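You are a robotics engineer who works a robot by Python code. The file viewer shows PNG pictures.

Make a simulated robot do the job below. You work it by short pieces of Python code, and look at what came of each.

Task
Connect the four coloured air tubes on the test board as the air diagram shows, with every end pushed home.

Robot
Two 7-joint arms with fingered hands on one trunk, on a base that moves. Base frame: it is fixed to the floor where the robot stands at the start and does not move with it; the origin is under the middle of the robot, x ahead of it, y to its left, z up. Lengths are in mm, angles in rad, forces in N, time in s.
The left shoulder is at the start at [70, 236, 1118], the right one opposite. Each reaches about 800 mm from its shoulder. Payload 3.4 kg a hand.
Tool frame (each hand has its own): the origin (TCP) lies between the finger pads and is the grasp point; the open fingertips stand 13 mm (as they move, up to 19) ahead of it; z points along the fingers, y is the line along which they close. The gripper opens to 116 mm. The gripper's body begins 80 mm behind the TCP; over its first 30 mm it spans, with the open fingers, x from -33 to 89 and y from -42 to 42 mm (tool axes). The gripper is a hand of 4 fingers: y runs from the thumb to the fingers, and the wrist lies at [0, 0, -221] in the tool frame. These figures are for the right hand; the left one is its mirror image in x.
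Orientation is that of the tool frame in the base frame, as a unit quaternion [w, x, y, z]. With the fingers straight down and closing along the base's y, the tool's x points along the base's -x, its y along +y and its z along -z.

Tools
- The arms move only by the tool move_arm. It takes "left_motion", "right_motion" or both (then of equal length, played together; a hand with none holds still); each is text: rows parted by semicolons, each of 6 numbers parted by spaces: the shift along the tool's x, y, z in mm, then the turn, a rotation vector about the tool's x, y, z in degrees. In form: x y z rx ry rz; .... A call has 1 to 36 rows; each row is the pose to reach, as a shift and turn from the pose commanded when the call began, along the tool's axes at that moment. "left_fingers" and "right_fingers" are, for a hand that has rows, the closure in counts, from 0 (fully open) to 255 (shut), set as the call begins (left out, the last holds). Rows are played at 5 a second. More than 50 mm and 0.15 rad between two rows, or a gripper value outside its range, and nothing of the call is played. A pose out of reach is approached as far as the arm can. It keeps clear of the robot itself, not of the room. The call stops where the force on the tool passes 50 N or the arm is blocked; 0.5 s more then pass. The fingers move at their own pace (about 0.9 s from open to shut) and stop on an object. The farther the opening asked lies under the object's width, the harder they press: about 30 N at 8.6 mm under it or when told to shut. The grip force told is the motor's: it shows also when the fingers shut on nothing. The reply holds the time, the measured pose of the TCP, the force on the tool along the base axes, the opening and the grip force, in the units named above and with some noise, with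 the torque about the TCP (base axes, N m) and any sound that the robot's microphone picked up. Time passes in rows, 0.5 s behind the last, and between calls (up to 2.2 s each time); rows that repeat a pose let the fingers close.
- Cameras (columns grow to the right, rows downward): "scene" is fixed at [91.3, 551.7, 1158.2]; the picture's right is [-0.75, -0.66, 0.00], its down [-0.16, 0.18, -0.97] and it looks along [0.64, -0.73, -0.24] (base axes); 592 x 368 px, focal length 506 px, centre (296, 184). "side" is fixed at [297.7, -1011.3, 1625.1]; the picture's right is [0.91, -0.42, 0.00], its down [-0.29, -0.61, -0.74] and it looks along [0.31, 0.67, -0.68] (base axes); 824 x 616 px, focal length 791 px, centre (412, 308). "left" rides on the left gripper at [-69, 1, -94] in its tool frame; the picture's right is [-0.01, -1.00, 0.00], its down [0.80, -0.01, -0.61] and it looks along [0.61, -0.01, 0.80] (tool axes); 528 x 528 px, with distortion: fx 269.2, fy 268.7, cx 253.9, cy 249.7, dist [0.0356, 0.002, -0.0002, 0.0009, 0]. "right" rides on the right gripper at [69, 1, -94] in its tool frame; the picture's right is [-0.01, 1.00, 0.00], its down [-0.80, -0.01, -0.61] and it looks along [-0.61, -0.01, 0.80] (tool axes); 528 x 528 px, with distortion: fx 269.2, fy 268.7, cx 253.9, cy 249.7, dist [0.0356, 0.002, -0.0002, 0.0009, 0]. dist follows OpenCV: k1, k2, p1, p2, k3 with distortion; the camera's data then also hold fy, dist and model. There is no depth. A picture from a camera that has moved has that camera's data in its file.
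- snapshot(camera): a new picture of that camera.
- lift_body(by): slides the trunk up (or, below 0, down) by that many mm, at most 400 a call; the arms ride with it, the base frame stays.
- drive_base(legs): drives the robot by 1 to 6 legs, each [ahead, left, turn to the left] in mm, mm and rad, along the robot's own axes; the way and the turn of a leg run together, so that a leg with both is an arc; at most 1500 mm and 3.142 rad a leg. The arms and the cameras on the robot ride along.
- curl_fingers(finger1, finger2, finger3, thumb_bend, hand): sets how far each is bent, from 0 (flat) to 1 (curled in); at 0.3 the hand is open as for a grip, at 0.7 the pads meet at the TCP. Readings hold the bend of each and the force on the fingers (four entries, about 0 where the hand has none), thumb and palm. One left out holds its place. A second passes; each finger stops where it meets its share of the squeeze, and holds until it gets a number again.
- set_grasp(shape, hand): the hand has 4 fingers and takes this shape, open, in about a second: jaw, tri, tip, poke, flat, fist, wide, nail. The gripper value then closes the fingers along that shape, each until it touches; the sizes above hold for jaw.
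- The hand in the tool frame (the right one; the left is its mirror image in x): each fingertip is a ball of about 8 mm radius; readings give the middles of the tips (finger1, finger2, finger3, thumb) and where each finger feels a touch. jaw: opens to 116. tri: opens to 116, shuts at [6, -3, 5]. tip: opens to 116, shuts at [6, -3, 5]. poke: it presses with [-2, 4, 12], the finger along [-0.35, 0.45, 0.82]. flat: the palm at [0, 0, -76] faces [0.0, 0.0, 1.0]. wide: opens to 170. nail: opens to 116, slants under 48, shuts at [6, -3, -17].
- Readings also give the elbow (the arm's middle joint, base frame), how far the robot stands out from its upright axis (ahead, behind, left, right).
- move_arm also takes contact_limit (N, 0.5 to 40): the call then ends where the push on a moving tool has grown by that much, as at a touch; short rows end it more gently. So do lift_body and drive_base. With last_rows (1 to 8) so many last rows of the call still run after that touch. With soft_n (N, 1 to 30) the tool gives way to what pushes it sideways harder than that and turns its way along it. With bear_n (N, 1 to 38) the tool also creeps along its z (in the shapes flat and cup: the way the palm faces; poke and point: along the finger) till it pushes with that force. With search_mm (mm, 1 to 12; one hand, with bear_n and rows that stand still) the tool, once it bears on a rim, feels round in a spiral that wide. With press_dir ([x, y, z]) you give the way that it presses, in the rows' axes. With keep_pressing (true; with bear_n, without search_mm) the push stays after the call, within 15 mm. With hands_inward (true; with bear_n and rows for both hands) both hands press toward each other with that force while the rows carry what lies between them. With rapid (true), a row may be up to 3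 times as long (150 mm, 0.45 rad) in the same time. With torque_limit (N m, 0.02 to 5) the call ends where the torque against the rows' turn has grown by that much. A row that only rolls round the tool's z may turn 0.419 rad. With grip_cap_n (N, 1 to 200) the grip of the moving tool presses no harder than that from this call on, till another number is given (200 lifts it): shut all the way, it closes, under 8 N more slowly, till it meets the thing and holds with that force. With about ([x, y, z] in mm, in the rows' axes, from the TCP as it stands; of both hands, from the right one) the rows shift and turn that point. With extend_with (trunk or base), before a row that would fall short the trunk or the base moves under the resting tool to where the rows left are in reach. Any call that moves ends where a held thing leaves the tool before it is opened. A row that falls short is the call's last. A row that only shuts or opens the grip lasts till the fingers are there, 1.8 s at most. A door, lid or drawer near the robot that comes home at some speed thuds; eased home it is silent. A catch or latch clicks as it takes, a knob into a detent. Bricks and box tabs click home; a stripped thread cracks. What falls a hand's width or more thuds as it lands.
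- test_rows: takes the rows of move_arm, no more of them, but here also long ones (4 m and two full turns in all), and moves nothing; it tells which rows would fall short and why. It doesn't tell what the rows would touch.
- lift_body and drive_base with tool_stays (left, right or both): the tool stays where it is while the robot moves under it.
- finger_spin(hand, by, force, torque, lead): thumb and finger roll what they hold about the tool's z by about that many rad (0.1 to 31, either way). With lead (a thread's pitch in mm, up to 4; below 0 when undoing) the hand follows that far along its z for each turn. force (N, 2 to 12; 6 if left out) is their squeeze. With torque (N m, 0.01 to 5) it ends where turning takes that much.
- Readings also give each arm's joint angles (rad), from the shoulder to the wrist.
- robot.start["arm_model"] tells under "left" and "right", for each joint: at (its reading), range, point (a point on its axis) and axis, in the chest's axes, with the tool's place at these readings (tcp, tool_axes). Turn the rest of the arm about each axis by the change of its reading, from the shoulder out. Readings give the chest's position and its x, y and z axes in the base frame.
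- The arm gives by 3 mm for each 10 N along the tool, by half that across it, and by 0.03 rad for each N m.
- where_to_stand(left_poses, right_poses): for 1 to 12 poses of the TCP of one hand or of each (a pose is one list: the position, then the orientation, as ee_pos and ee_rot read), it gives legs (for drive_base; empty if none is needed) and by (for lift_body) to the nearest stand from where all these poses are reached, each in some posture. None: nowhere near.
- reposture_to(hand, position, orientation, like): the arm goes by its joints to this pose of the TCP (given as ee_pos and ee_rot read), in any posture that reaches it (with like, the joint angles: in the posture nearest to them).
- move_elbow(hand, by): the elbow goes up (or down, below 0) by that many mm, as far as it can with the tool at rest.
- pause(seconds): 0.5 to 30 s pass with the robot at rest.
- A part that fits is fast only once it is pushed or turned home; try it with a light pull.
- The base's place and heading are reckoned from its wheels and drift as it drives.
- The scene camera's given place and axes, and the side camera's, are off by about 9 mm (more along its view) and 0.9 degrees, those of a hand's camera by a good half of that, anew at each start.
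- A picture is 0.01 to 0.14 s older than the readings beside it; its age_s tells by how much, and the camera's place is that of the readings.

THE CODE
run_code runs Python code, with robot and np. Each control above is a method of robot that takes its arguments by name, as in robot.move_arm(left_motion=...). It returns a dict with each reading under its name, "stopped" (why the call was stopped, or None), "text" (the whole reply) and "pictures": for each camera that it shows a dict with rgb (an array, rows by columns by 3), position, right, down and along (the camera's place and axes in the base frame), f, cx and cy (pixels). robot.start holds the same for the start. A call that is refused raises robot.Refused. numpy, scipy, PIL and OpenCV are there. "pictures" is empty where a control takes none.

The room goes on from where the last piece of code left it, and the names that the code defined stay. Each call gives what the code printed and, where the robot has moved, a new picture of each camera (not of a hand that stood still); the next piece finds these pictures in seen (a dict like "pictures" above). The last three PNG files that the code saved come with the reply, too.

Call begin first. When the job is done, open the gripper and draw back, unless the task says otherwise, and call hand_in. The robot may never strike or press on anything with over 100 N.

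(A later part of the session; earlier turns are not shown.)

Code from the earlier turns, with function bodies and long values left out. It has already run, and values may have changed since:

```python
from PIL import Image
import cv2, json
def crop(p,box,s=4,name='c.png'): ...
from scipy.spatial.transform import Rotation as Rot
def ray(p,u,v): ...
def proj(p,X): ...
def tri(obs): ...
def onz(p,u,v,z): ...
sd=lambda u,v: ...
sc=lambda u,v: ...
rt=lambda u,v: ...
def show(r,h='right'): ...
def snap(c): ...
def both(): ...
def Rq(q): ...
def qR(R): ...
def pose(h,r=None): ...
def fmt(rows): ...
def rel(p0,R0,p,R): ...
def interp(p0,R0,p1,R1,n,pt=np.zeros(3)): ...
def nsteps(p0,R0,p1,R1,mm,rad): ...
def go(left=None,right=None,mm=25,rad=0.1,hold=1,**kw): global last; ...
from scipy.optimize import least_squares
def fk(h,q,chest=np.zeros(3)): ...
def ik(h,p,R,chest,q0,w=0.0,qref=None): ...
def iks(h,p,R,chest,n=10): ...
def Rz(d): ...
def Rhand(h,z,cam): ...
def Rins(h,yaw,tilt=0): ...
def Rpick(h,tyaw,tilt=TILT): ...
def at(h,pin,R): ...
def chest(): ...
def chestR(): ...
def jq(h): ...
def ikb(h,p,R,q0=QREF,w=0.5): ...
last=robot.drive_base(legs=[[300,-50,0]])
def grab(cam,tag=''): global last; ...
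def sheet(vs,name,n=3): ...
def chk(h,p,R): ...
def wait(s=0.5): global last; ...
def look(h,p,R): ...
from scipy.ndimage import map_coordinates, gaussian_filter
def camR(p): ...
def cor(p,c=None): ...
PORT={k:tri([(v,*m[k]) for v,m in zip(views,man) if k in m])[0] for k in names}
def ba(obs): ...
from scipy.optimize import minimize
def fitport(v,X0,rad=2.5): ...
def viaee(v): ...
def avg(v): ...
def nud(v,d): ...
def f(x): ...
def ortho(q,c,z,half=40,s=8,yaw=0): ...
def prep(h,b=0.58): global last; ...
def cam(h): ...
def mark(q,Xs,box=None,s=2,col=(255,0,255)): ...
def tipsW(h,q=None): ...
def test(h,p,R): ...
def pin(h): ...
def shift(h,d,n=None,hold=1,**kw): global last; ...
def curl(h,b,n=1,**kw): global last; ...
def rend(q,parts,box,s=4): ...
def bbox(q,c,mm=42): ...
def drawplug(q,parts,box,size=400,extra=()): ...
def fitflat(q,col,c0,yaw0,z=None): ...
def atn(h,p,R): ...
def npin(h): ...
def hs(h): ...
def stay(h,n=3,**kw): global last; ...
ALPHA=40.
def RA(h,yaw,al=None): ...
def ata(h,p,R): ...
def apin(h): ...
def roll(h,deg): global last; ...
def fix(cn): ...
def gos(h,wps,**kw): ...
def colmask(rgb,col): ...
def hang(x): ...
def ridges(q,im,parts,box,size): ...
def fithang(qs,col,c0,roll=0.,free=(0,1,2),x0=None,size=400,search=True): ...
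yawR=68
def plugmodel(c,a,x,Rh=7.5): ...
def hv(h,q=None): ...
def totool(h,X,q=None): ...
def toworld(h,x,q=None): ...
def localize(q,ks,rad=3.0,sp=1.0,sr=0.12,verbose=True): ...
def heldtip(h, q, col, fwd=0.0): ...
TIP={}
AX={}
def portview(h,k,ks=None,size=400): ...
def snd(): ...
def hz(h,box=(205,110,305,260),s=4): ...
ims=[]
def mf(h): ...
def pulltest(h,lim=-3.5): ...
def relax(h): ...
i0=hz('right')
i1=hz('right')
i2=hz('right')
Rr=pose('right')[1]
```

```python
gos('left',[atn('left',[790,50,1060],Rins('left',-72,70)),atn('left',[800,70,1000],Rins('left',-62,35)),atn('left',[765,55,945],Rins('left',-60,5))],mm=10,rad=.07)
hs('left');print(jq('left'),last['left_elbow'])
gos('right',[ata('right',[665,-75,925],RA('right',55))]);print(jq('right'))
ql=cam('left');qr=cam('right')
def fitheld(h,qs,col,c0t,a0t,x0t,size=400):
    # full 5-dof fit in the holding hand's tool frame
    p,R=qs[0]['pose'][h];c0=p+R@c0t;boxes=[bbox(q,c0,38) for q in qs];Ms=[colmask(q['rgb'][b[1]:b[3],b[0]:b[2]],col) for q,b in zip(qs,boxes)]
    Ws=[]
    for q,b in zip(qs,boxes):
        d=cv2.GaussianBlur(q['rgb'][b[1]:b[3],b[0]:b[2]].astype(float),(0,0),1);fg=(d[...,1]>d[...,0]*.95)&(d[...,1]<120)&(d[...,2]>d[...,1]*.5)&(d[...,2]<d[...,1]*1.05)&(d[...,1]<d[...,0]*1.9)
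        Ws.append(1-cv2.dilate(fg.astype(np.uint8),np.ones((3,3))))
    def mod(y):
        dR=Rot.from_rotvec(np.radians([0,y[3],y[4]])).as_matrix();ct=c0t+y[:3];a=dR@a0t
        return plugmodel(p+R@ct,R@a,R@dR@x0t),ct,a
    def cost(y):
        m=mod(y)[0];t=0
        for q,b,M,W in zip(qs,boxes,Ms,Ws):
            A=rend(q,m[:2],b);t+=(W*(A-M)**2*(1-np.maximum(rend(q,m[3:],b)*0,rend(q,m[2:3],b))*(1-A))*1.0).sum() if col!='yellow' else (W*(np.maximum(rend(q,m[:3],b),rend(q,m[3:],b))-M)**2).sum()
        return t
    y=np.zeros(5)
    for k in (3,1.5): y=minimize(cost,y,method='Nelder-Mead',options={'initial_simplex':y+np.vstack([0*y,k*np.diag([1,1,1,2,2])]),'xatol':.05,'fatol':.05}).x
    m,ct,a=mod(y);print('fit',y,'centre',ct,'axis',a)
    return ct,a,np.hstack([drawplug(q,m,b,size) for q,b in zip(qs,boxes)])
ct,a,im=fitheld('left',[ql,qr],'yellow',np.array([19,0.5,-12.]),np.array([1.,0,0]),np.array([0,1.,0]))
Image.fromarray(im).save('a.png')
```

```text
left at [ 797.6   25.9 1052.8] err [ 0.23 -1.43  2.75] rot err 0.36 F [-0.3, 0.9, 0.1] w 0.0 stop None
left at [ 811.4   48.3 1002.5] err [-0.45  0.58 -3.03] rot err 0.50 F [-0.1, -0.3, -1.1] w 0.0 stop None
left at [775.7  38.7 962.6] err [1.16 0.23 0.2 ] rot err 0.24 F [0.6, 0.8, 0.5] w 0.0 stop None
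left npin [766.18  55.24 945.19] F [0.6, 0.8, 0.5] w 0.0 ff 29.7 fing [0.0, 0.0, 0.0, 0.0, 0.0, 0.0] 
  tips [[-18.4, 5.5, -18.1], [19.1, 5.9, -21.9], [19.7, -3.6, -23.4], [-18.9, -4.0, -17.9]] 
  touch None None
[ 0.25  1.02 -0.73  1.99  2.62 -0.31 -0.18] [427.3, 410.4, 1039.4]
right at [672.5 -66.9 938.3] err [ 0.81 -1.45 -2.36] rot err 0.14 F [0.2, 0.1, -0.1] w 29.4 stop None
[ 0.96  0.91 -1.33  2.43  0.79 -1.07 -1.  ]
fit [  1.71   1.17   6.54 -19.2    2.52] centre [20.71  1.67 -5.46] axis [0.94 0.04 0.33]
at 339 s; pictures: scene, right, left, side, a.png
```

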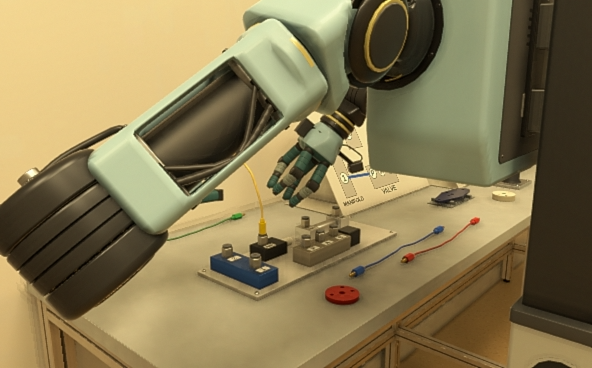

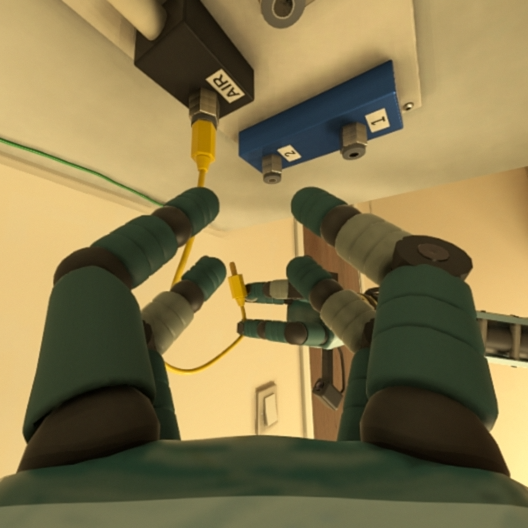

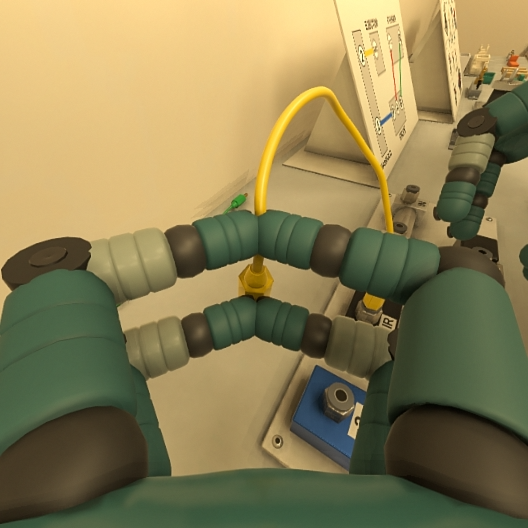

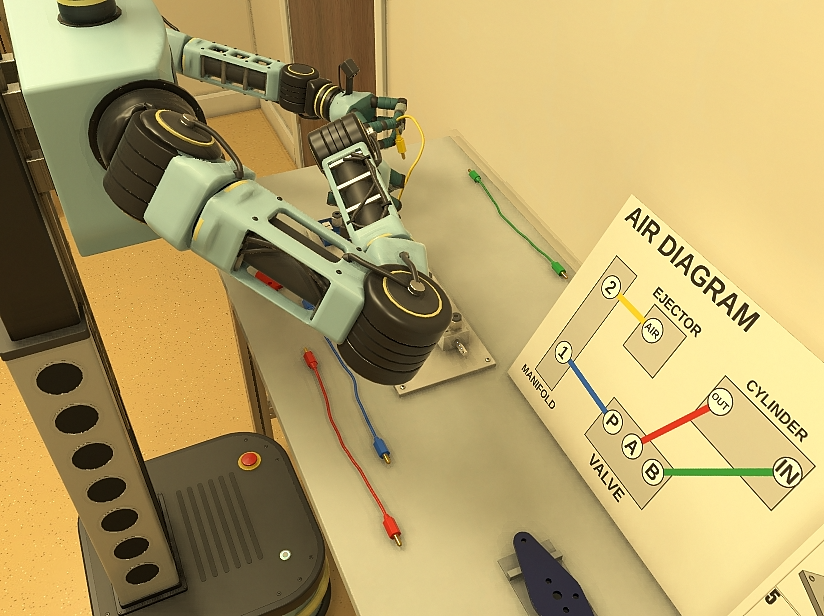

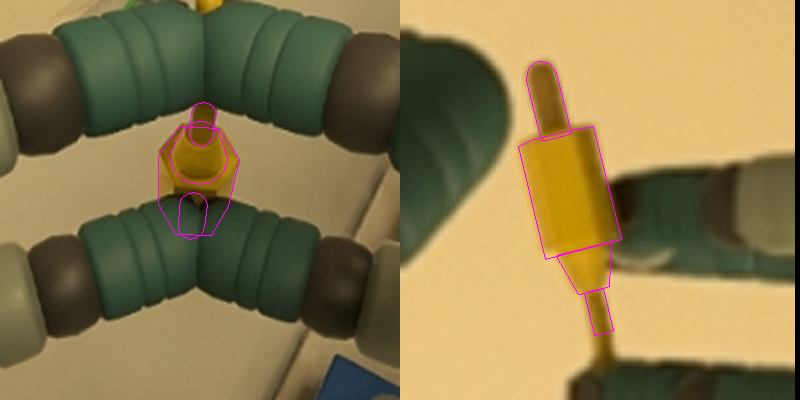

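```python
from scipy.interpolate import CubicSpline
from scipy.ndimage import distance_transform_edt
def tubemask(q,col):
    f=q['rgb'].astype(float)+1;r,g,b=f[...,0],f[...,1],f[...,2]
    if col=='yellow': return (b/r<.27)&(g/r>.62)&(g/r<.88)&(r>70)
    return colmask(q['rgb'],col)>.5
def fittube(qs,col,ctrl,L=262,fix=(True,True),clip=8):
    DT=[distance_transform_edt(~tubemask(q,col)) for q in qs];ctrl=np.array(ctrl,float);n=len(ctrl);ts=np.linspace(0,1,41)
    def cur(x): return CubicSpline(np.linspace(0,1,n),x.reshape(-1,3))(ts)
    def f(x):
        C=cur(x);res=[]
        for q,D in zip(qs,DT):
            uv=proj(q,C);H,W=D.shape;ok=(uv[:,0]>0)&(uv[:,0]<W-1)&(uv[:,1]>0)&(uv[:,1]<H-1)
            res.append(ok*map_coordinates(D,[uv[:,1],uv[:,0]],order=1,mode='nearest'))
        seg=np.linalg.norm(np.diff(C,axis=0),axis=1);X=x.reshape(-1,3)
        return np.r_[np.concatenate(res),(seg-L/40)*1.0,np.diff(C,2,axis=0).ravel()*.7,(X[0]-ctrl[0])*(2 if fix[0] else 0),(X[-1]-ctrl[-1])*(2 if fix[1] else 0)]
    x=ctrl.ravel()
    for sc_ in (clip*3,clip/2): x=least_squares(f,x,loss='cauchy',f_scale=sc_,diff_step=None,max_nfev=80).x
    return cur(x)
def drawcur(q,C,box=None,s=1):
    im=mark(q,[],box,s);b=box or (0,0)
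    for i,uv in enumerate(proj(q,C)): cv2.circle(im,(int((uv[0]-b[0]+.5)*s),int((uv[1]-b[1]+.5)*s)),2 if i%10==0 else 1,(255,0,255),-1)
    return im
qd=fix('side')
tail=toworld('left',ct-19*a,ql);print(tail)
print(tri([(ql,322,91),(qd,416,120)]),tri([(ql,378,170),(qd,421,150)]))
t0=PORT['AIR']+[0,0,30]
C=fittube([ql,qr,qd],'yellow',[t0,t0+[10,-10,50],[750,-55,980],[770,-25,1015],[778,20,1025],[775,45,1000],tail])
print(C[::4])
Image.fromarray(np.hstack([drawcur(ql,C),drawcur(qr,C),drawcur(qd,C,(300,60,476,236),3)])).save('a.png')
```

```text
[770.39  49.54 960.94]
(array([ 774.9 ,   -7.07, 1014.28]), array([2.85, 2.85])) (array([757.36, -40.11, 978.27]), array([13.62, 13.62]))
[[ 728.89  -57.5   931.98]
 [ 725.26  -59.32  924.76]
 [ 736.24  -59.14  942.68]
 [ 753.36  -53.66  971.13]
 [ 768.45  -39.93  996.05]
 [ 777.37  -18.79 1009.26]
 [ 779.48    5.68 1009.12]
 [ 777.74   26.29 1004.92]
 [ 774.88   39.02 1000.91]
 [ 771.95   46.05  989.22]
 [ 769.84   50.1   960.96]]
at 339 s; pictures: a.png
```

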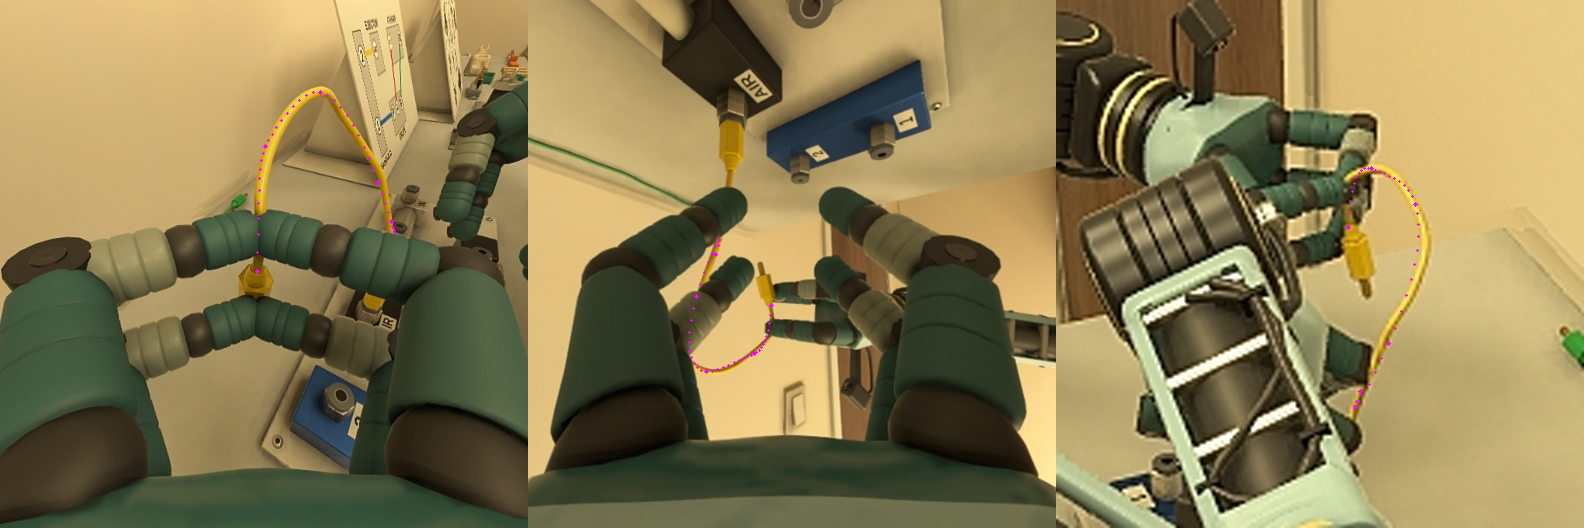

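```python
Rh_=RA('right',57);zt=Rh_[:,2];Hk=np.array([767,-41,995.])
gos('right',[(np.array([705,-90,1010.]),Rh_),(Hk-50*zt,Rh_)],mm=15,right_fingers=140)
q1=cam('right')
go(right=(Hk+20*zt,Rh_),mm=8);q2=cam('right')
Image.fromarray(np.hstack([drawcur(q1,C),drawcur(q2,C)])).save('a.png')
```

```text
right at [ 704.3  -91.4 1010.5] err [-0.7 -1.4  0.5] rot err 0.37 F [0.5, 1.5, -0.3] w 51.4 stop None
right at [ 750.4  -66.4 1034.1] err [0.9  1.55 0.8 ] rot err 0.38 F [-0.3, -0.6, -0.2] w 51.4 stop None
right at [772.1 -30.2 979.4] err [-1.9   0.02 -0.28] rot err 0.29 F [0.3, 0.1, 0.7] w 51.4 stop None
at 345 s; pictures: scene, right, side, a.png
```

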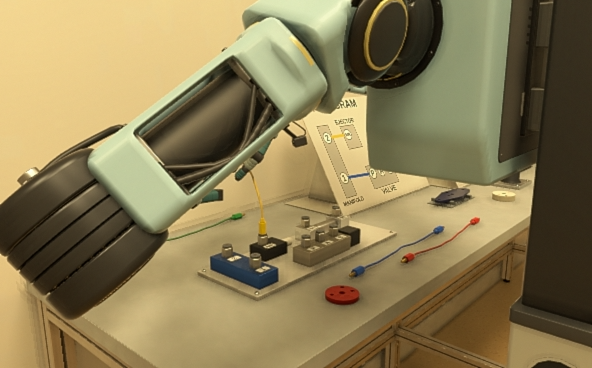

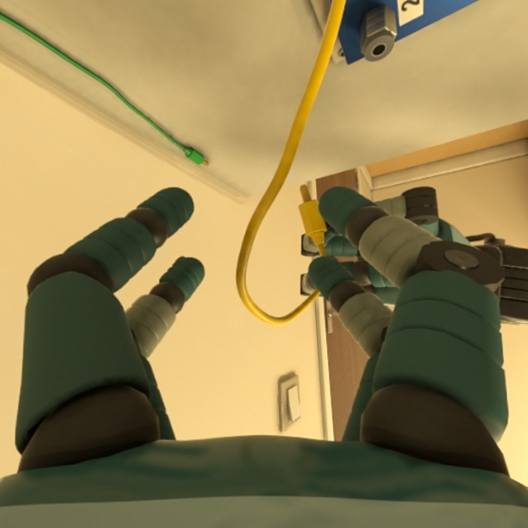

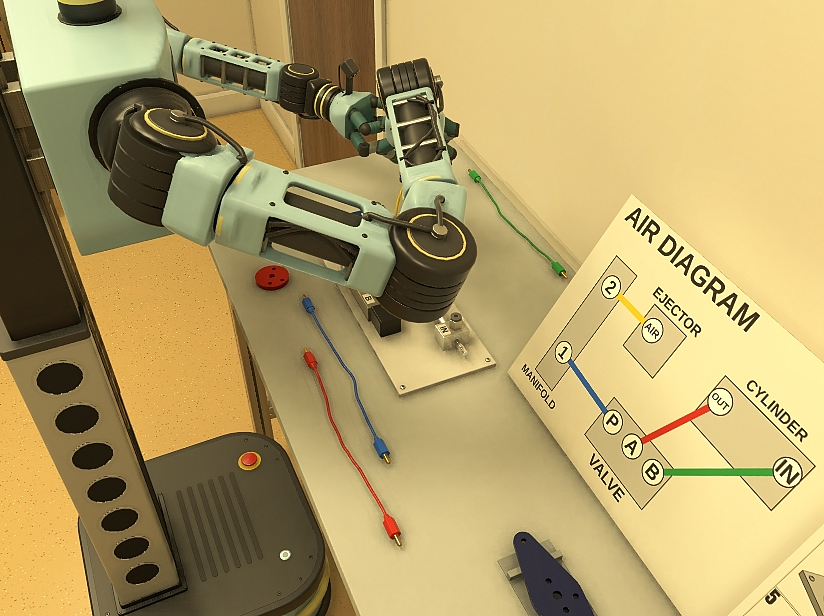

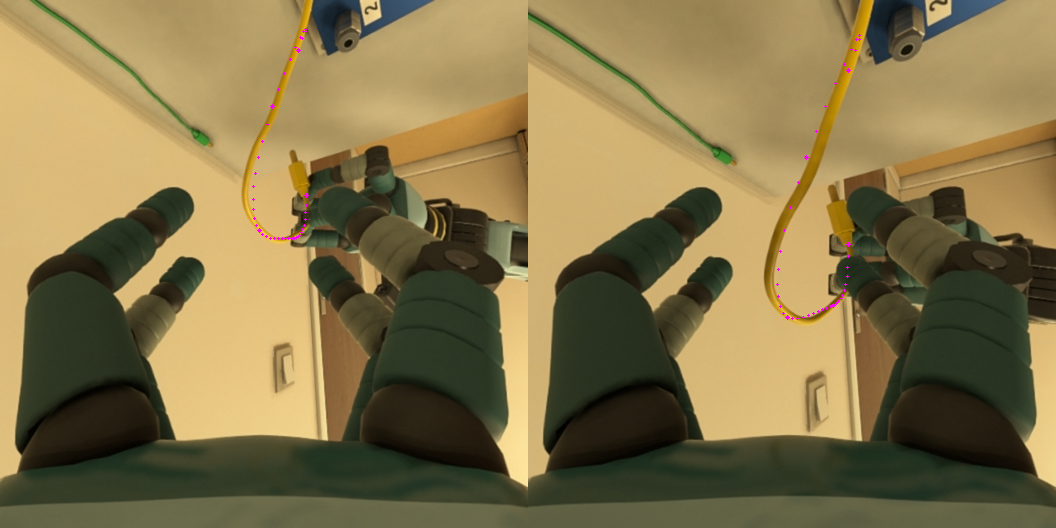

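```python
stay('right',6,right_fingers=255,grip_cap_n=8)
shift('left',[15,-5,-25],n=6)
stay('left',5,left_fingers=170)
Rl=pose('left')[1]
shift('left',-Rl[:,2]*70+[0,0,15],n=7)
wait(2)
```

```text
right npin [ 774.06  -27.42 1005.01] F [-1.1, 0.8, 0.9] w 0.1 ff 7.9 fing [0.1, 0.0, 0.0, 0.0, 0.0, 0.0] 
  tips [[18.9, 8.8, 4.1], [-18.9, 6.8, 4.4], [-19.4, -4.5, 4.2], [19.5, -2.3, 3.0]] 
  touch None None
left pin [791.64  30.22 918.19] F [0.2, 0.1, -0.6] M [0.0, -0.01, -0.01] w 0.0 fing [0.0, 0.0, 0.0, 0.0, 0.0, 0.0] stop None
left npin [780.53  49.11 919.93] F [-0.6, -0.3, 0.0] w 38.2 ff 0.1 fing [0.0, 0.0, 0.1, 0.1, 0.0, 0.0] 
  tips [[-19.3, 25.5, -16.1], [19.6, 25.5, -16.0], [19.0, -25.9, -16.3], [-18.6, -26.3, -15.9]] 
  touch None None
left pin [756.81  91.97 940.48] F [-0.6, -1.1, -0.6] M [-0.02, 0.02, -0.02] w 38.2 fing [0.0, 0.0, 0.1, 0.0, 0.0, 0.1] stop None
at 355 s; pictures: scene, right, left, side
```

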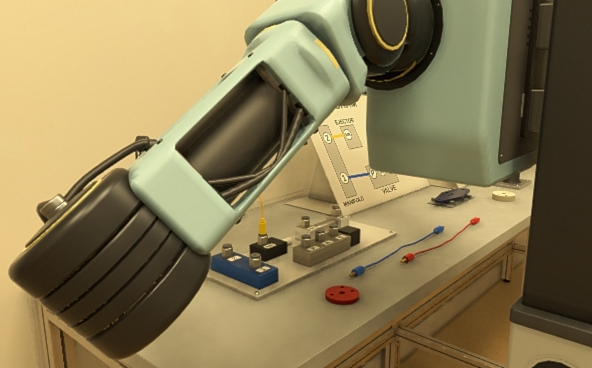

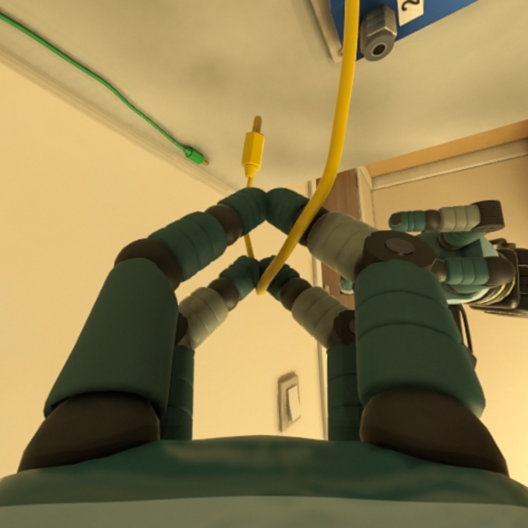

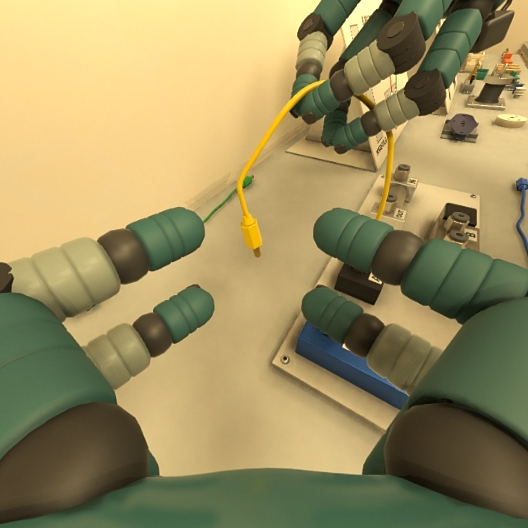

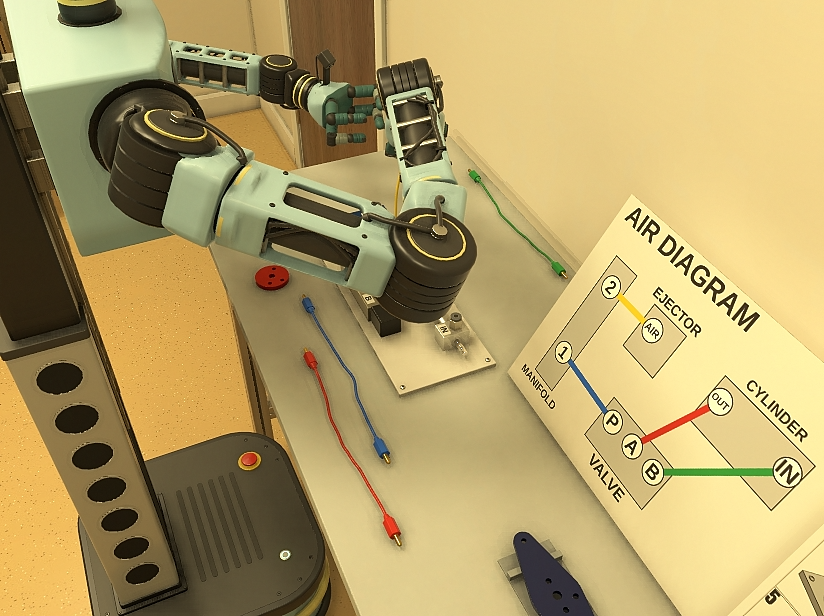

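```python
ql=cam('left');qr=cam('right')
X,e=tri([(ql,252,234),(qr,253,149)]);print(X,e)
x,im=fithang([ql,qr],'yellow',X,0,free=(0,1,2,3,4),search=False);print(x)
gos('left',[(np.array([750,150,990.]),Rins('left',-75,50))]);print(jq('left'))
robot.set_grasp(shape='jaw',hand='left');stay('left',3,left_fingers=150,grip_cap_n=4)
roll('left',180)
c0=x[:3]
gos('left',[ata('left',c0-Rz(-60)@[45,0,0]+[0,0,8],RA('left',-60))],mm=15);q1=cam('left');print(jq('left'))
gos('left',[ata('left',c0-Rz(-105)@[45,0,0]+[0,0,8],RA('left',-105))],mm=15);q2=cam('left');print(jq('left'))
x4,im2=fithang([q1,q2],'yellow',c0,x0=x,free=(0,1,2,3,4));print(x4)
Image.fromarray(np.vstack([np.hstack([im,im2]),np.hstack([drawplug(q,[],bbox(q,x4[:3],25)) for q in (ql,qr,q1,q2)])])).save('a.png')
```

```text
[803.93  16.62 892.91] [0.87 0.87]
[803.19  17.63 892.95  -3.55  14.04   0.  ]
left at [749.2 148.  989.3] err [-0.8 -2.  -0.7] rot err 0.29 F [-0.5, -0.7, 0.0] w 38.2 stop None
[ 0.68  1.23 -0.66  2.01  1.8  -1.19  0.84]
left npin [742.6  172.74 990.52] F [-0.4, -0.3, 0.0] w 47.4 ff 0.2 fing [0.0, 0.0, 0.0, 0.0, 0.1, 0.0] 
  tips [[-19.3, 31.0, 4.8], [19.5, 31.7, 5.0], [19.2, -31.4, 5.1], [-18.6, -31.9, 4.1]] 
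  touch None None
[ 0.57  1.16 -0.51  2.    1.75 -1.26 -2.29] None
left at [784.7  47.7 917.3] err [-1.82  1.2   0.69] rot err 0.20 F [-0.5, 0.2, 0.0] w 47.7 stop None
[ 0.6   0.84 -0.77  2.    1.16 -1.1  -1.79]
left at [813.   50.2 918.3] err [1.18 0.37 1.69] rot err 0.20 F [-0.3, -0.5, 0.3] w 47.7 stop None
[ 0.92  0.55 -0.83  1.32  1.62 -1.54 -2.85]
[802.65  13.65 894.58  -3.76  14.07   0.  ]
at 375 s; pictures: scene, left, side, a.png
```

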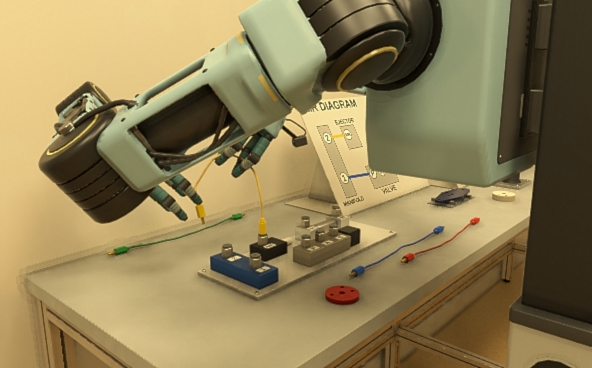

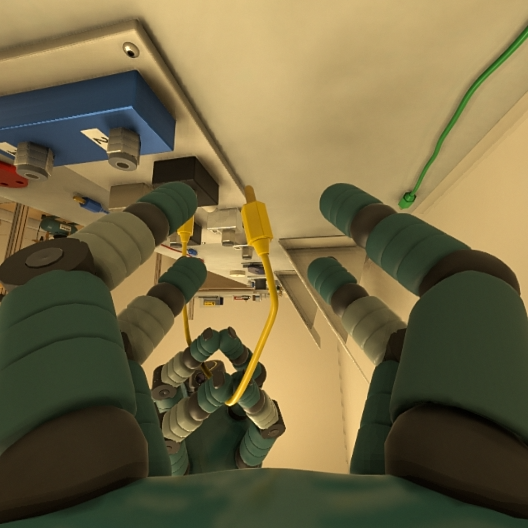

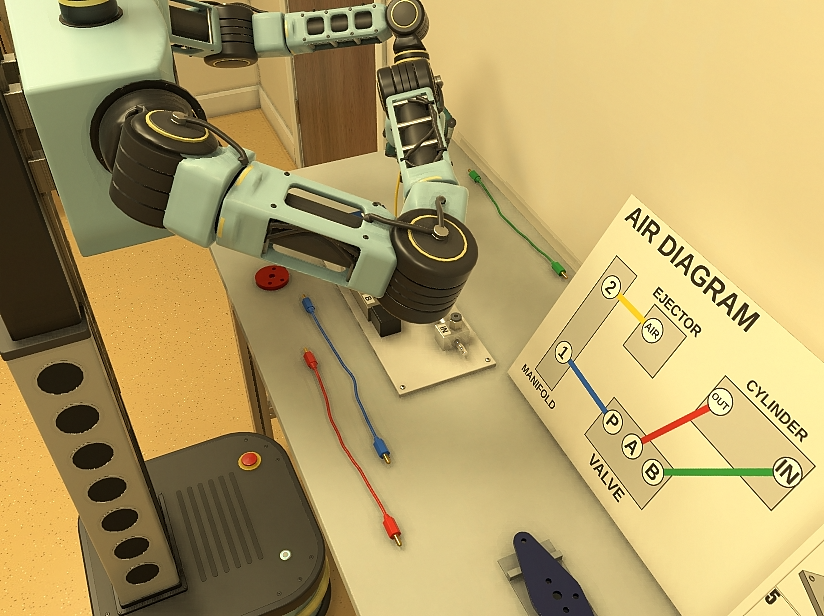

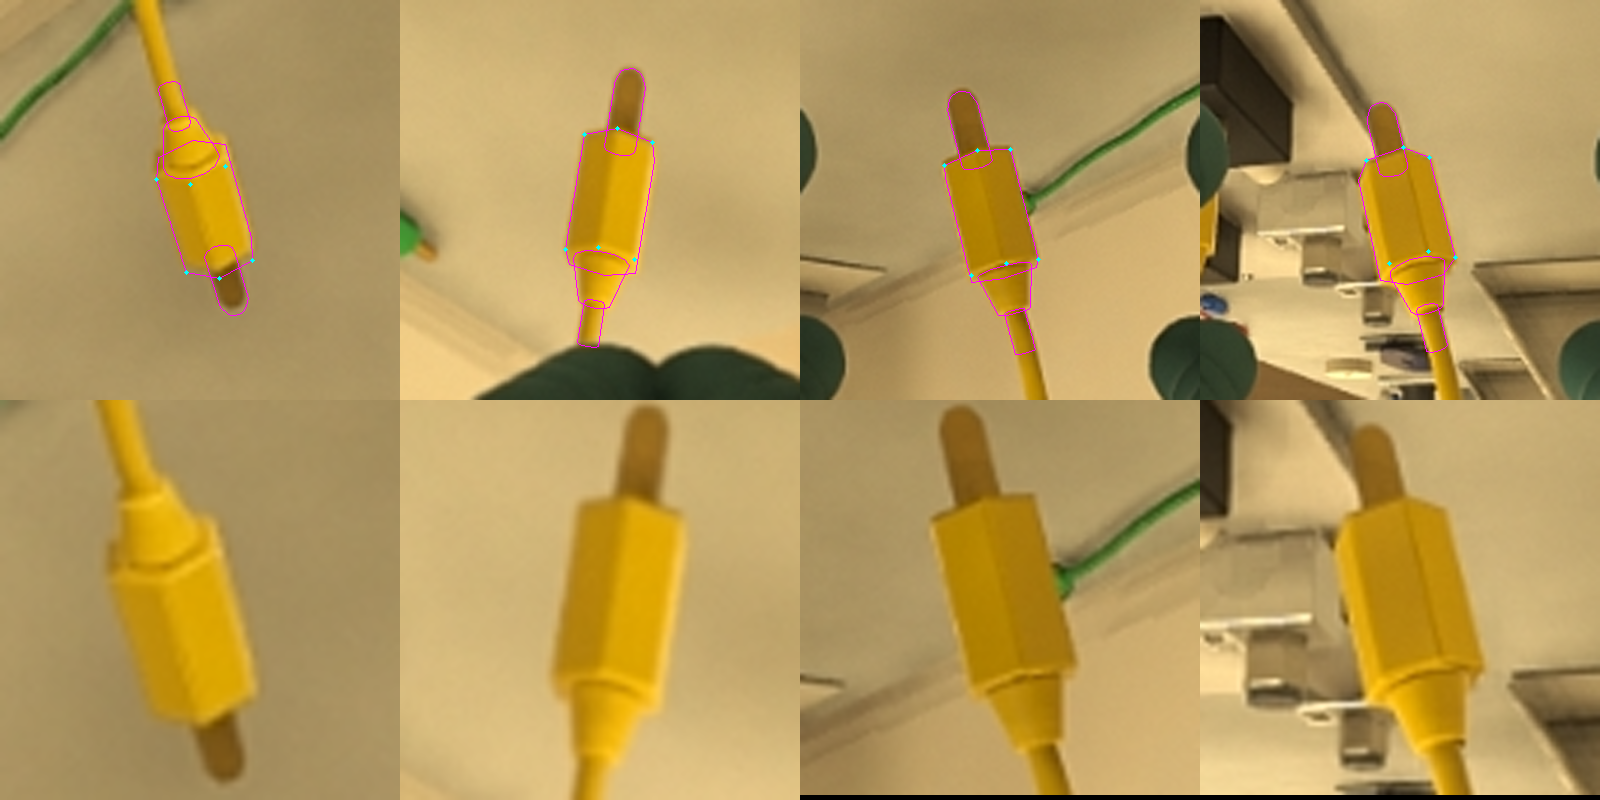

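```python
def graspR(h,x,yaw,al=None):
    return Rot.from_rotvec(np.radians([x[3],x[4],0])).as_matrix()@RA(h,yaw,al)
def grasp_hang(h,x,yaw,col,fwd=0.,hi=1.5):
    Rg=graspR(h,x,yaw);a=hang(x)[1];f=Rg[:,2]-a*(Rg[:,2]@a);f/=np.linalg.norm(f);c=x[:3]-a*hi+f*fwd
    if not gos(h,[ata(h,c-f*35-a*4,Rg)],mm=15,**{h+'_fingers':175}): return
    go(**{h:ata(h,c-f*12,Rg)},mm=8);q=cam(h)
    # centre sideways and along the plug from this close picture, keep the depth
    y,im=fithang([q],col,x[:3],x0=x,free=(0,1,2),search=False)
    o=q['position'];d=(y[:3]-o)/np.linalg.norm(y[:3]-o);y3=o+d*((x[:3]-o)@f)/(d@f)
    print('close view correction',y3-x[:3],'size depth',(y[:3]-x[:3])@f)
    c=y3-a*hi+f*fwd
    shift(h,c-apin(h),n=3)
    return im
def pinch(h,caps=(4,)):
    stay(h,4,**{h+'_fingers':210},grip_cap_n=4)
    for cp in caps: stay(h,7,**{h+'_fingers':255},grip_cap_n=cp)
for q in (q1,q2): localize(q,['1','2'],rad=6)
yawL=-60
im=grasp_hang('left',x4,yawL,'yellow')
i0=hv('left');pinch('left');i1=hv('left');qr=cam('right')
Image.fromarray(np.hstack([i0,i1,drawplug(qr,[],bbox(qr,x[:3],45),480)])).save('a.png')
```

```text
2 [-8.4  -5.17] 0.04; nudge [ 2.88 -0.47  0.48 -0.02 -0.02  0.03]
1 [-3.75  0.  ] 0.11; 2 [-2.77 -0.53] 0.06; nudge [ 0.39 -1.56 -0.49 -0.01 -0.07  0.05]
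left at [796.8  34.8 915.8] err [ 0.49 -0.49 -0.78] rot err 0.42 F [-0.6, -0.5, 0.9] w 36.9 stop None
left at [806.2  15.7 911.5] err [-0.46  0.64  0.29] rot err 0.33 F [0.9, 0.7, -0.7] w 36.9 stop None
close view correction [1.15 0.61 0.58] size depth 0.6777020626452058
left pin [823.22  -9.63 918.49] F [0.4, -0.5, -0.4] M [0.01, -0.01, 0.04] w 36.9 fing [0.0, 0.1, 0.0, 0.0, 0.1, 0.0] stop None
left npin [820.43   3.84 935.62] F [0.4, 0.0, -0.3] w 19.2 ff 0.1 fing [0.0, 0.0, 0.0, 0.0, 0.0, 0.0] 
  tips [[-19.4, 18.2, 5.1], [18.8, 18.4, 5.2], [19.0, -18.1, 4.9], [-18.8, -17.5, 4.8]] 
  touch None None
left npin [820.43   3.84 935.62] F [-0.4, 1.0, 0.0] w 3.8 ff 3.4 fing [4.8, 0.0, 0.0, 0.1, 4.8, 0.0] 
  tips [[-18.7, 13.7, 5.6], [19.2, 6.9, 4.3], [19.1, -6.3, 4.4], [-18.6, -12.5, 4.4]] 
  touch [[-18.9, 7.4, 5.5], None, None, [-18.8, -6.3, 4.5]] None
at 385 s; pictures: scene, left, side, a.png
```

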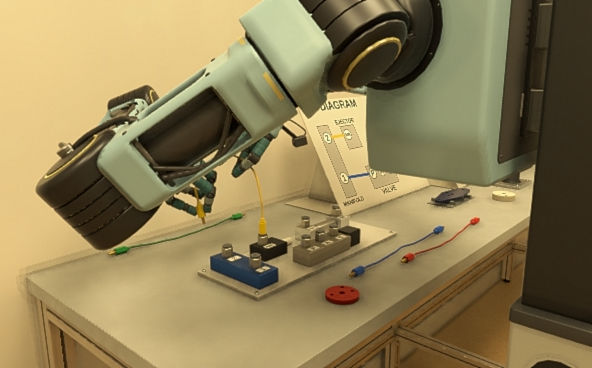

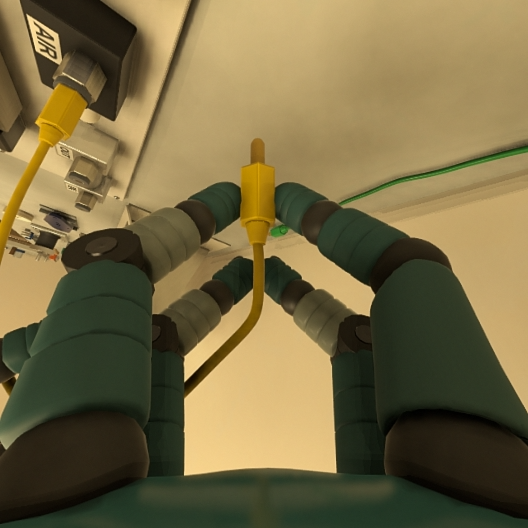

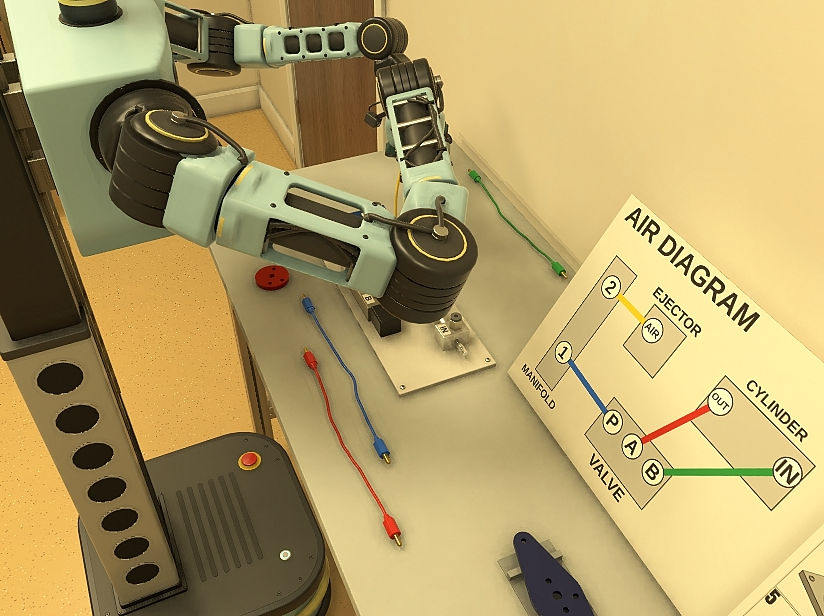

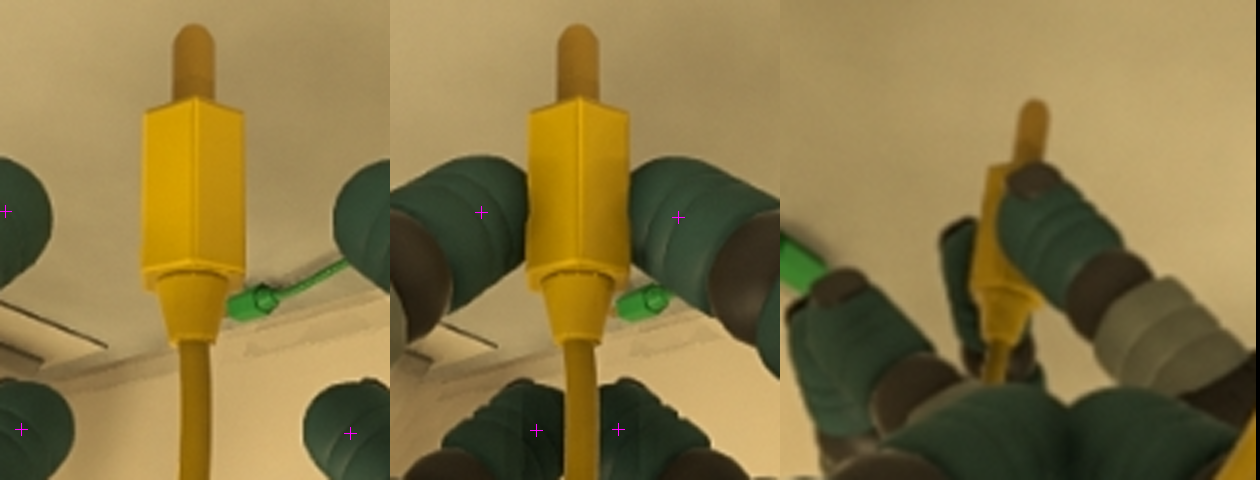

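```python
def fdir(h):
    R=pose(h)[1];al=np.radians(ALPHA);s=1 if h=='right' else -1
    return R@np.array([-s*np.cos(al),0,np.sin(al)]),R@np.array([s*np.sin(al),0,np.cos(al)])
stay('left',4,left_fingers=210)
f_,a_=fdir('left');shift('left',-2.0*f_+0.5*a_,n=2)
stay('left',7,left_fingers=255,grip_cap_n=4);i0=hv('left')
stay('left',6,left_fingers=255,grip_cap_n=8);stay('left',6,left_fingers=255,grip_cap_n=12);i1=hv('left')
q=cam('left');y,im=fithang([q],'yellow',apin('left'),x0=np.r_[apin('left'),x4[3:]],search=False);print('size depth',(y[:3]-apin('left'))@f_)
Image.fromarray(np.hstack([i0,i1])).save('a.png')
```

```text
left npin [820.43   3.84 935.62] F [0.4, 0.1, 0.3] w 19.9 ff 0.1 fing [0.0, 0.1, 0.1, 0.0, 0.0, 0.1] 
  tips [[-18.9, 18.1, 5.1], [18.7, 18.5, 5.0], [19.0, -17.8, 4.8], [-18.8, -18.8, 5.1]] 
  touch None None
left pin [822.45  -8.02 918.57] F [0.0, 0.0, -0.3] M [0.0, 0.01, 0.06] w 19.9 fing [0.0, 0.0, 0.0, 0.0, 0.0, 0.1] stop None
left npin [819.66   5.39 935.75] F [0.8, -0.1, 0.4] w 4.9 ff 4.2 fing [4.4, 0.0, 0.0, 0.1, 4.3, 0.0] 
  tips [[-19.1, 13.4, 5.2], [19.2, 5.6, 3.6], [19.1, -5.8, 4.2], [-19.1, -12.0, 4.9]] 
  touch [[-18.6, 7.8, 4.9], None, None, [-18.8, -6.6, 5.1]] None
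left npin [819.66   5.39 935.75] F [-0.6, 0.1, 0.1] w 6.0 ff 8.1 fing [8.1, 0.0, 0.0, 0.0, 8.1, 0.0] 
  tips [[-19.1, 13.4, 5.2], [19.8, 6.1, 3.5], [19.1, -5.8, 4.2], [-19.2, -11.6, 4.2]] 
  touch [[-19.4, 6.9, 4.8], None, None, [-19.6, -6.2, 3.8]] None
left npin [819.66   5.39 935.75] F [0.4, -0.2, -0.3] w 6.1 ff 11.8 fing [11.4, 0.0, 0.0, 0.0, 11.4, 0.0] 
  tips [[-18.6, 12.0, 4.6], [19.8, 6.1, 3.5], [19.2, -4.7, 3.0], [-18.3, -11.0, 4.6]] 
  touch [[-19.5, 6.4, 5.3], None, None, [-18.8, -6.1, 4.6]] None
size depth 2.6513474617607953
at 394 s; pictures: scene, side, a.png
```

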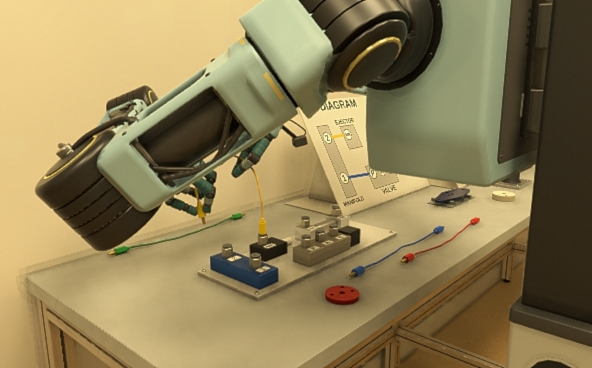

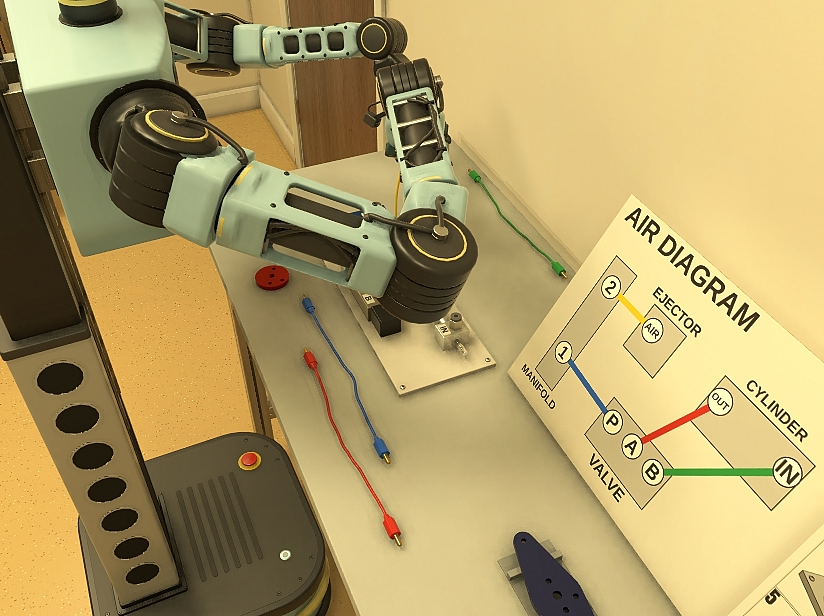

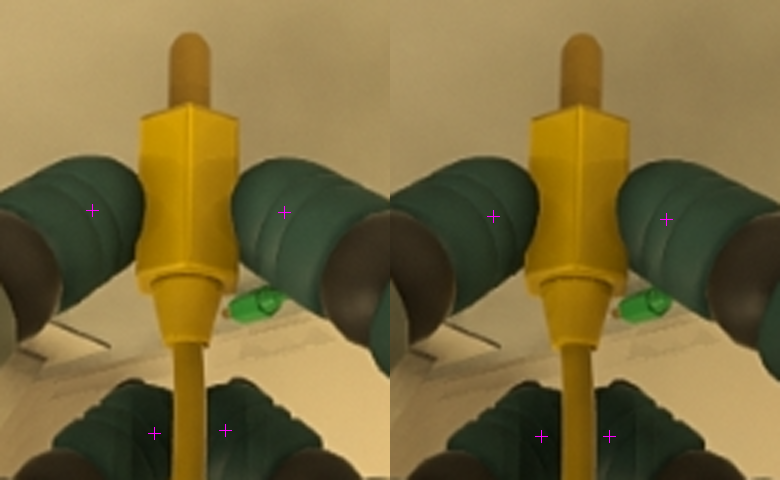

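```python
stay('right',4,right_fingers=150)
Rr=pose('right')[1];shift('right',-Rr[:,2]*60,n=5)
gos('right',[(np.array([740,-190,1030.]),RA('right',70))])
Rl=RA('left',yawL)
gos('left',[ata('left',[790,25,900],Rl)],mm=8,rad=.05)
q=cam('left');TIP['left'],AX['left'],im0=heldtip('left',q,'yellow');print(TIP,AX)
go(left=(PORT['2']+[0,0,10]-Rl@TIP['left'],Rl),mm=8);hs('left')
i1,e=portview('left','2',['2'])
Image.fromarray(np.hstack([im0,i1])).save('a.png')
```

```text
right npin [ 774.02  -27.79 1005.12] F [0.2, 0.1, 0.2] w 46.6 ff 0.0 fing [0.0, 0.1, 0.1, 0.1, 0.0, 0.1] 
  tips [[19.0, 32.1, 4.6], [-18.6, 31.6, 5.5], [-19.3, -30.7, 5.5], [18.8, -31.7, 5.2]] 
  touch None None
right pin [ 759.84  -47.61 1032.4 ] F [0.2, 0.1, 0.5] M [0.0, -0.01, 0.01] w 46.7 fing [0.0, 0.0, 0.0, 0.0, 0.0, 0.0] stop None
right at [ 742.2 -189.1 1031.4] err [2.2 0.9 1.4] rot err 0.43 F [-0.8, 0.3, -0.6] w 46.7 stop None
left at [797.1  13.3 914.8] err [ 1.27 -1.6  -0.86] rot err 0.25 F [0.2, -1.1, -0.3] w 6.1 stop None
held: lateral, up, lean [-0.65 -0.61 -0.28]
{'right': array([35.49,  0.07, 24.35]), 'left': array([-36.22,   0.77,  24.79])} {'right': array([ 0.64, -0.02,  0.77]), 'left': array([-0.65,  0.  ,  0.76])}
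left at [725.8  19.8 906. ] err [-0.84  1.82 -0.81] rot err 0.12 F [0.3, -0.4, -0.5] w 6.1 stop None
left npin [727.44  16.89 931.61] F [0.3, -0.4, -0.5] w 6.1 ff 11.7 fing [11.4, 0.0, 0.0, 0.0, 11.5, 0.1] 
  tips [[-18.6, 12.0, 4.6], [19.8, 6.1, 3.5], [19.2, -4.7, 3.0], [-18.3, -11.0, 4.6]] 
  touch [[-18.7, 7.5, 4.6], None, None, [-18.5, -5.9, 3.2]] None
tip-port (fwd,left,up) [-1.15  1.12 10.76] nudge [ 1.27 -0.32  1.49]
at 405 s; pictures: scene, right, left, side, a.png
```

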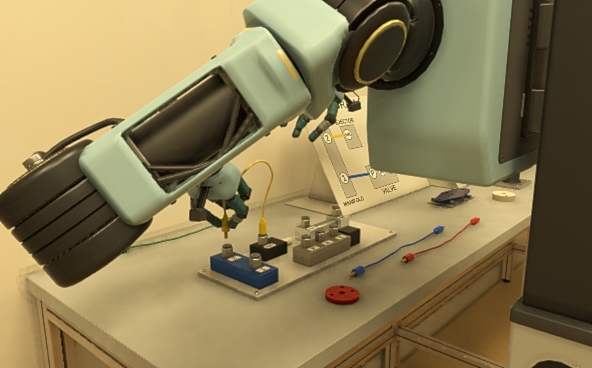

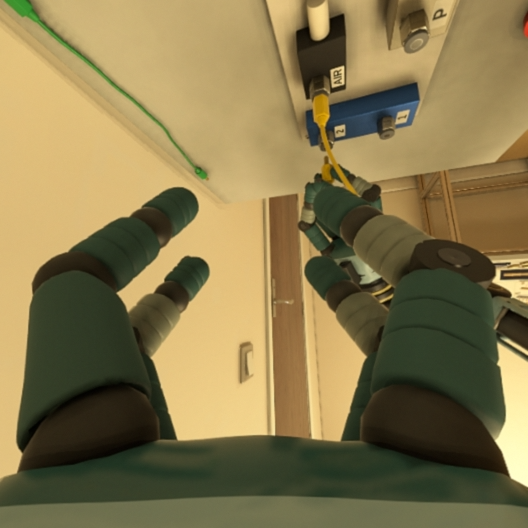

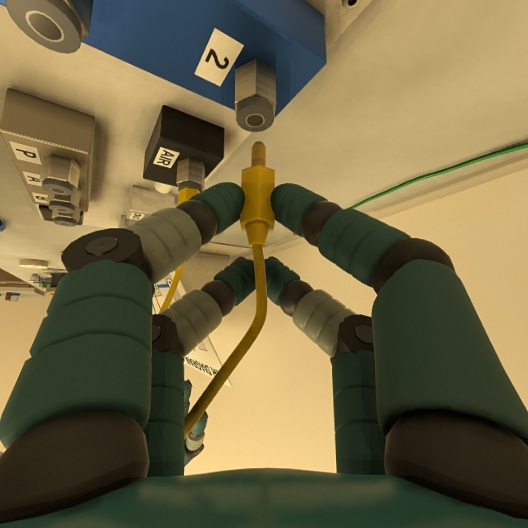

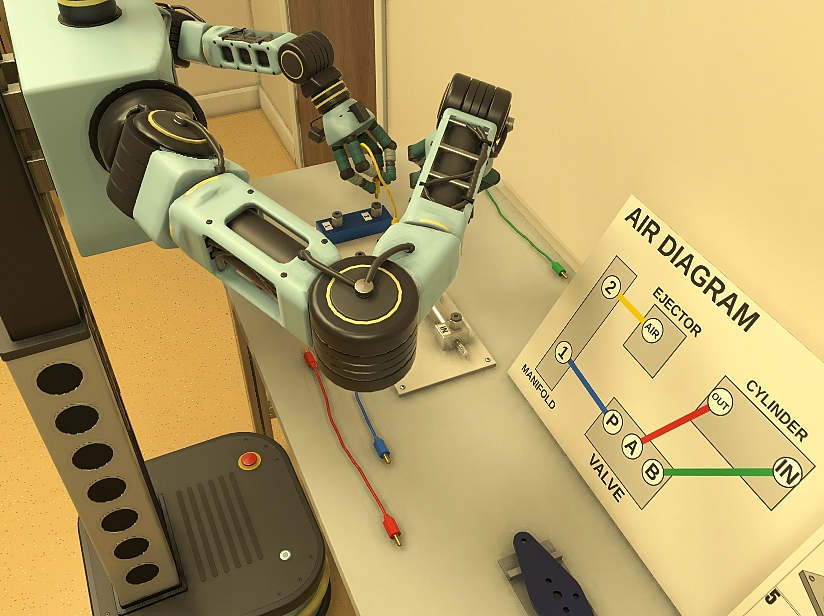

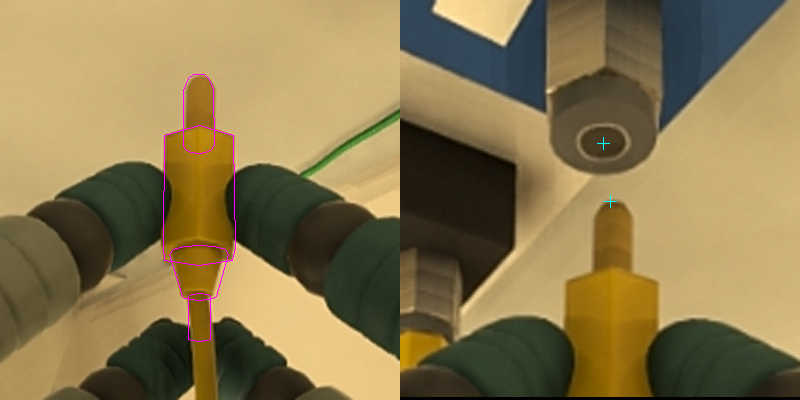

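```python
def enter(h,k,ks,bias=(0,0)):
    f=pose(h)[1][:,2];yw=np.degrees(np.arctan2(f[1],f[0]));b=Rz(yw)@[bias[0],bias[1],0]
    i1,e=portview(h,k,ks);shift(h,-e+[0,0,4]+b,n=4)
    i1,e=portview(h,k,ks);d=(-e+b)*[.7,.7,0]
    if np.linalg.norm(d)>.4: shift(h,d,n=2)
    shift(h,[0,0,-e[2]-5.5],n=10,hold=3,contact_limit=3.0);print('mean F',mf(h))
    return np.hstack([cv2.resize(i1,(600,600)),hz(h)])
im=enter('left','2',['2'],bias=(0,-.4))
Image.fromarray(im).save('a.png')
```

```text
tip-port (fwd,left,up) [-2.11  0.15  9.21] nudge [0. 0. 0.]
left pin [735.71   1.86 910.62] F [0.3, 1.1, -0.2] M [0.01, 0.0, -0.01] w 6.1 fing [11.4, 0.1, 0.0, 0.0, 11.5, 0.1] stop None
tip-port (fwd,left,up) [1.57 0.84 5.43] nudge [0.89 0.06 0.4 ]
left pin [734.53   0.78 909.64] F [-0.1, 0.3, -0.1] M [0.01, 0.04, -0.03] w 6.1 fing [11.4, 0.0, 0.1, 0.1, 11.6, 0.0] stop None
left pin [734.13   2.57 898.73] F [-1.4, 0.4, 2.0] M [0.0, 0.02, 0.02] w 6.1 fing [12.0, 0.0, 0.0, 0.0, 11.5, 0.1] stop stopped in row 13 (left hand): the force on the tool changed by as much as was asked; the commanded pose now lies on the row's line, as far along as the tool got
mean F [-0.62  0.46  2.83]
at 412 s; pictures: scene, left, side, a.png
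```

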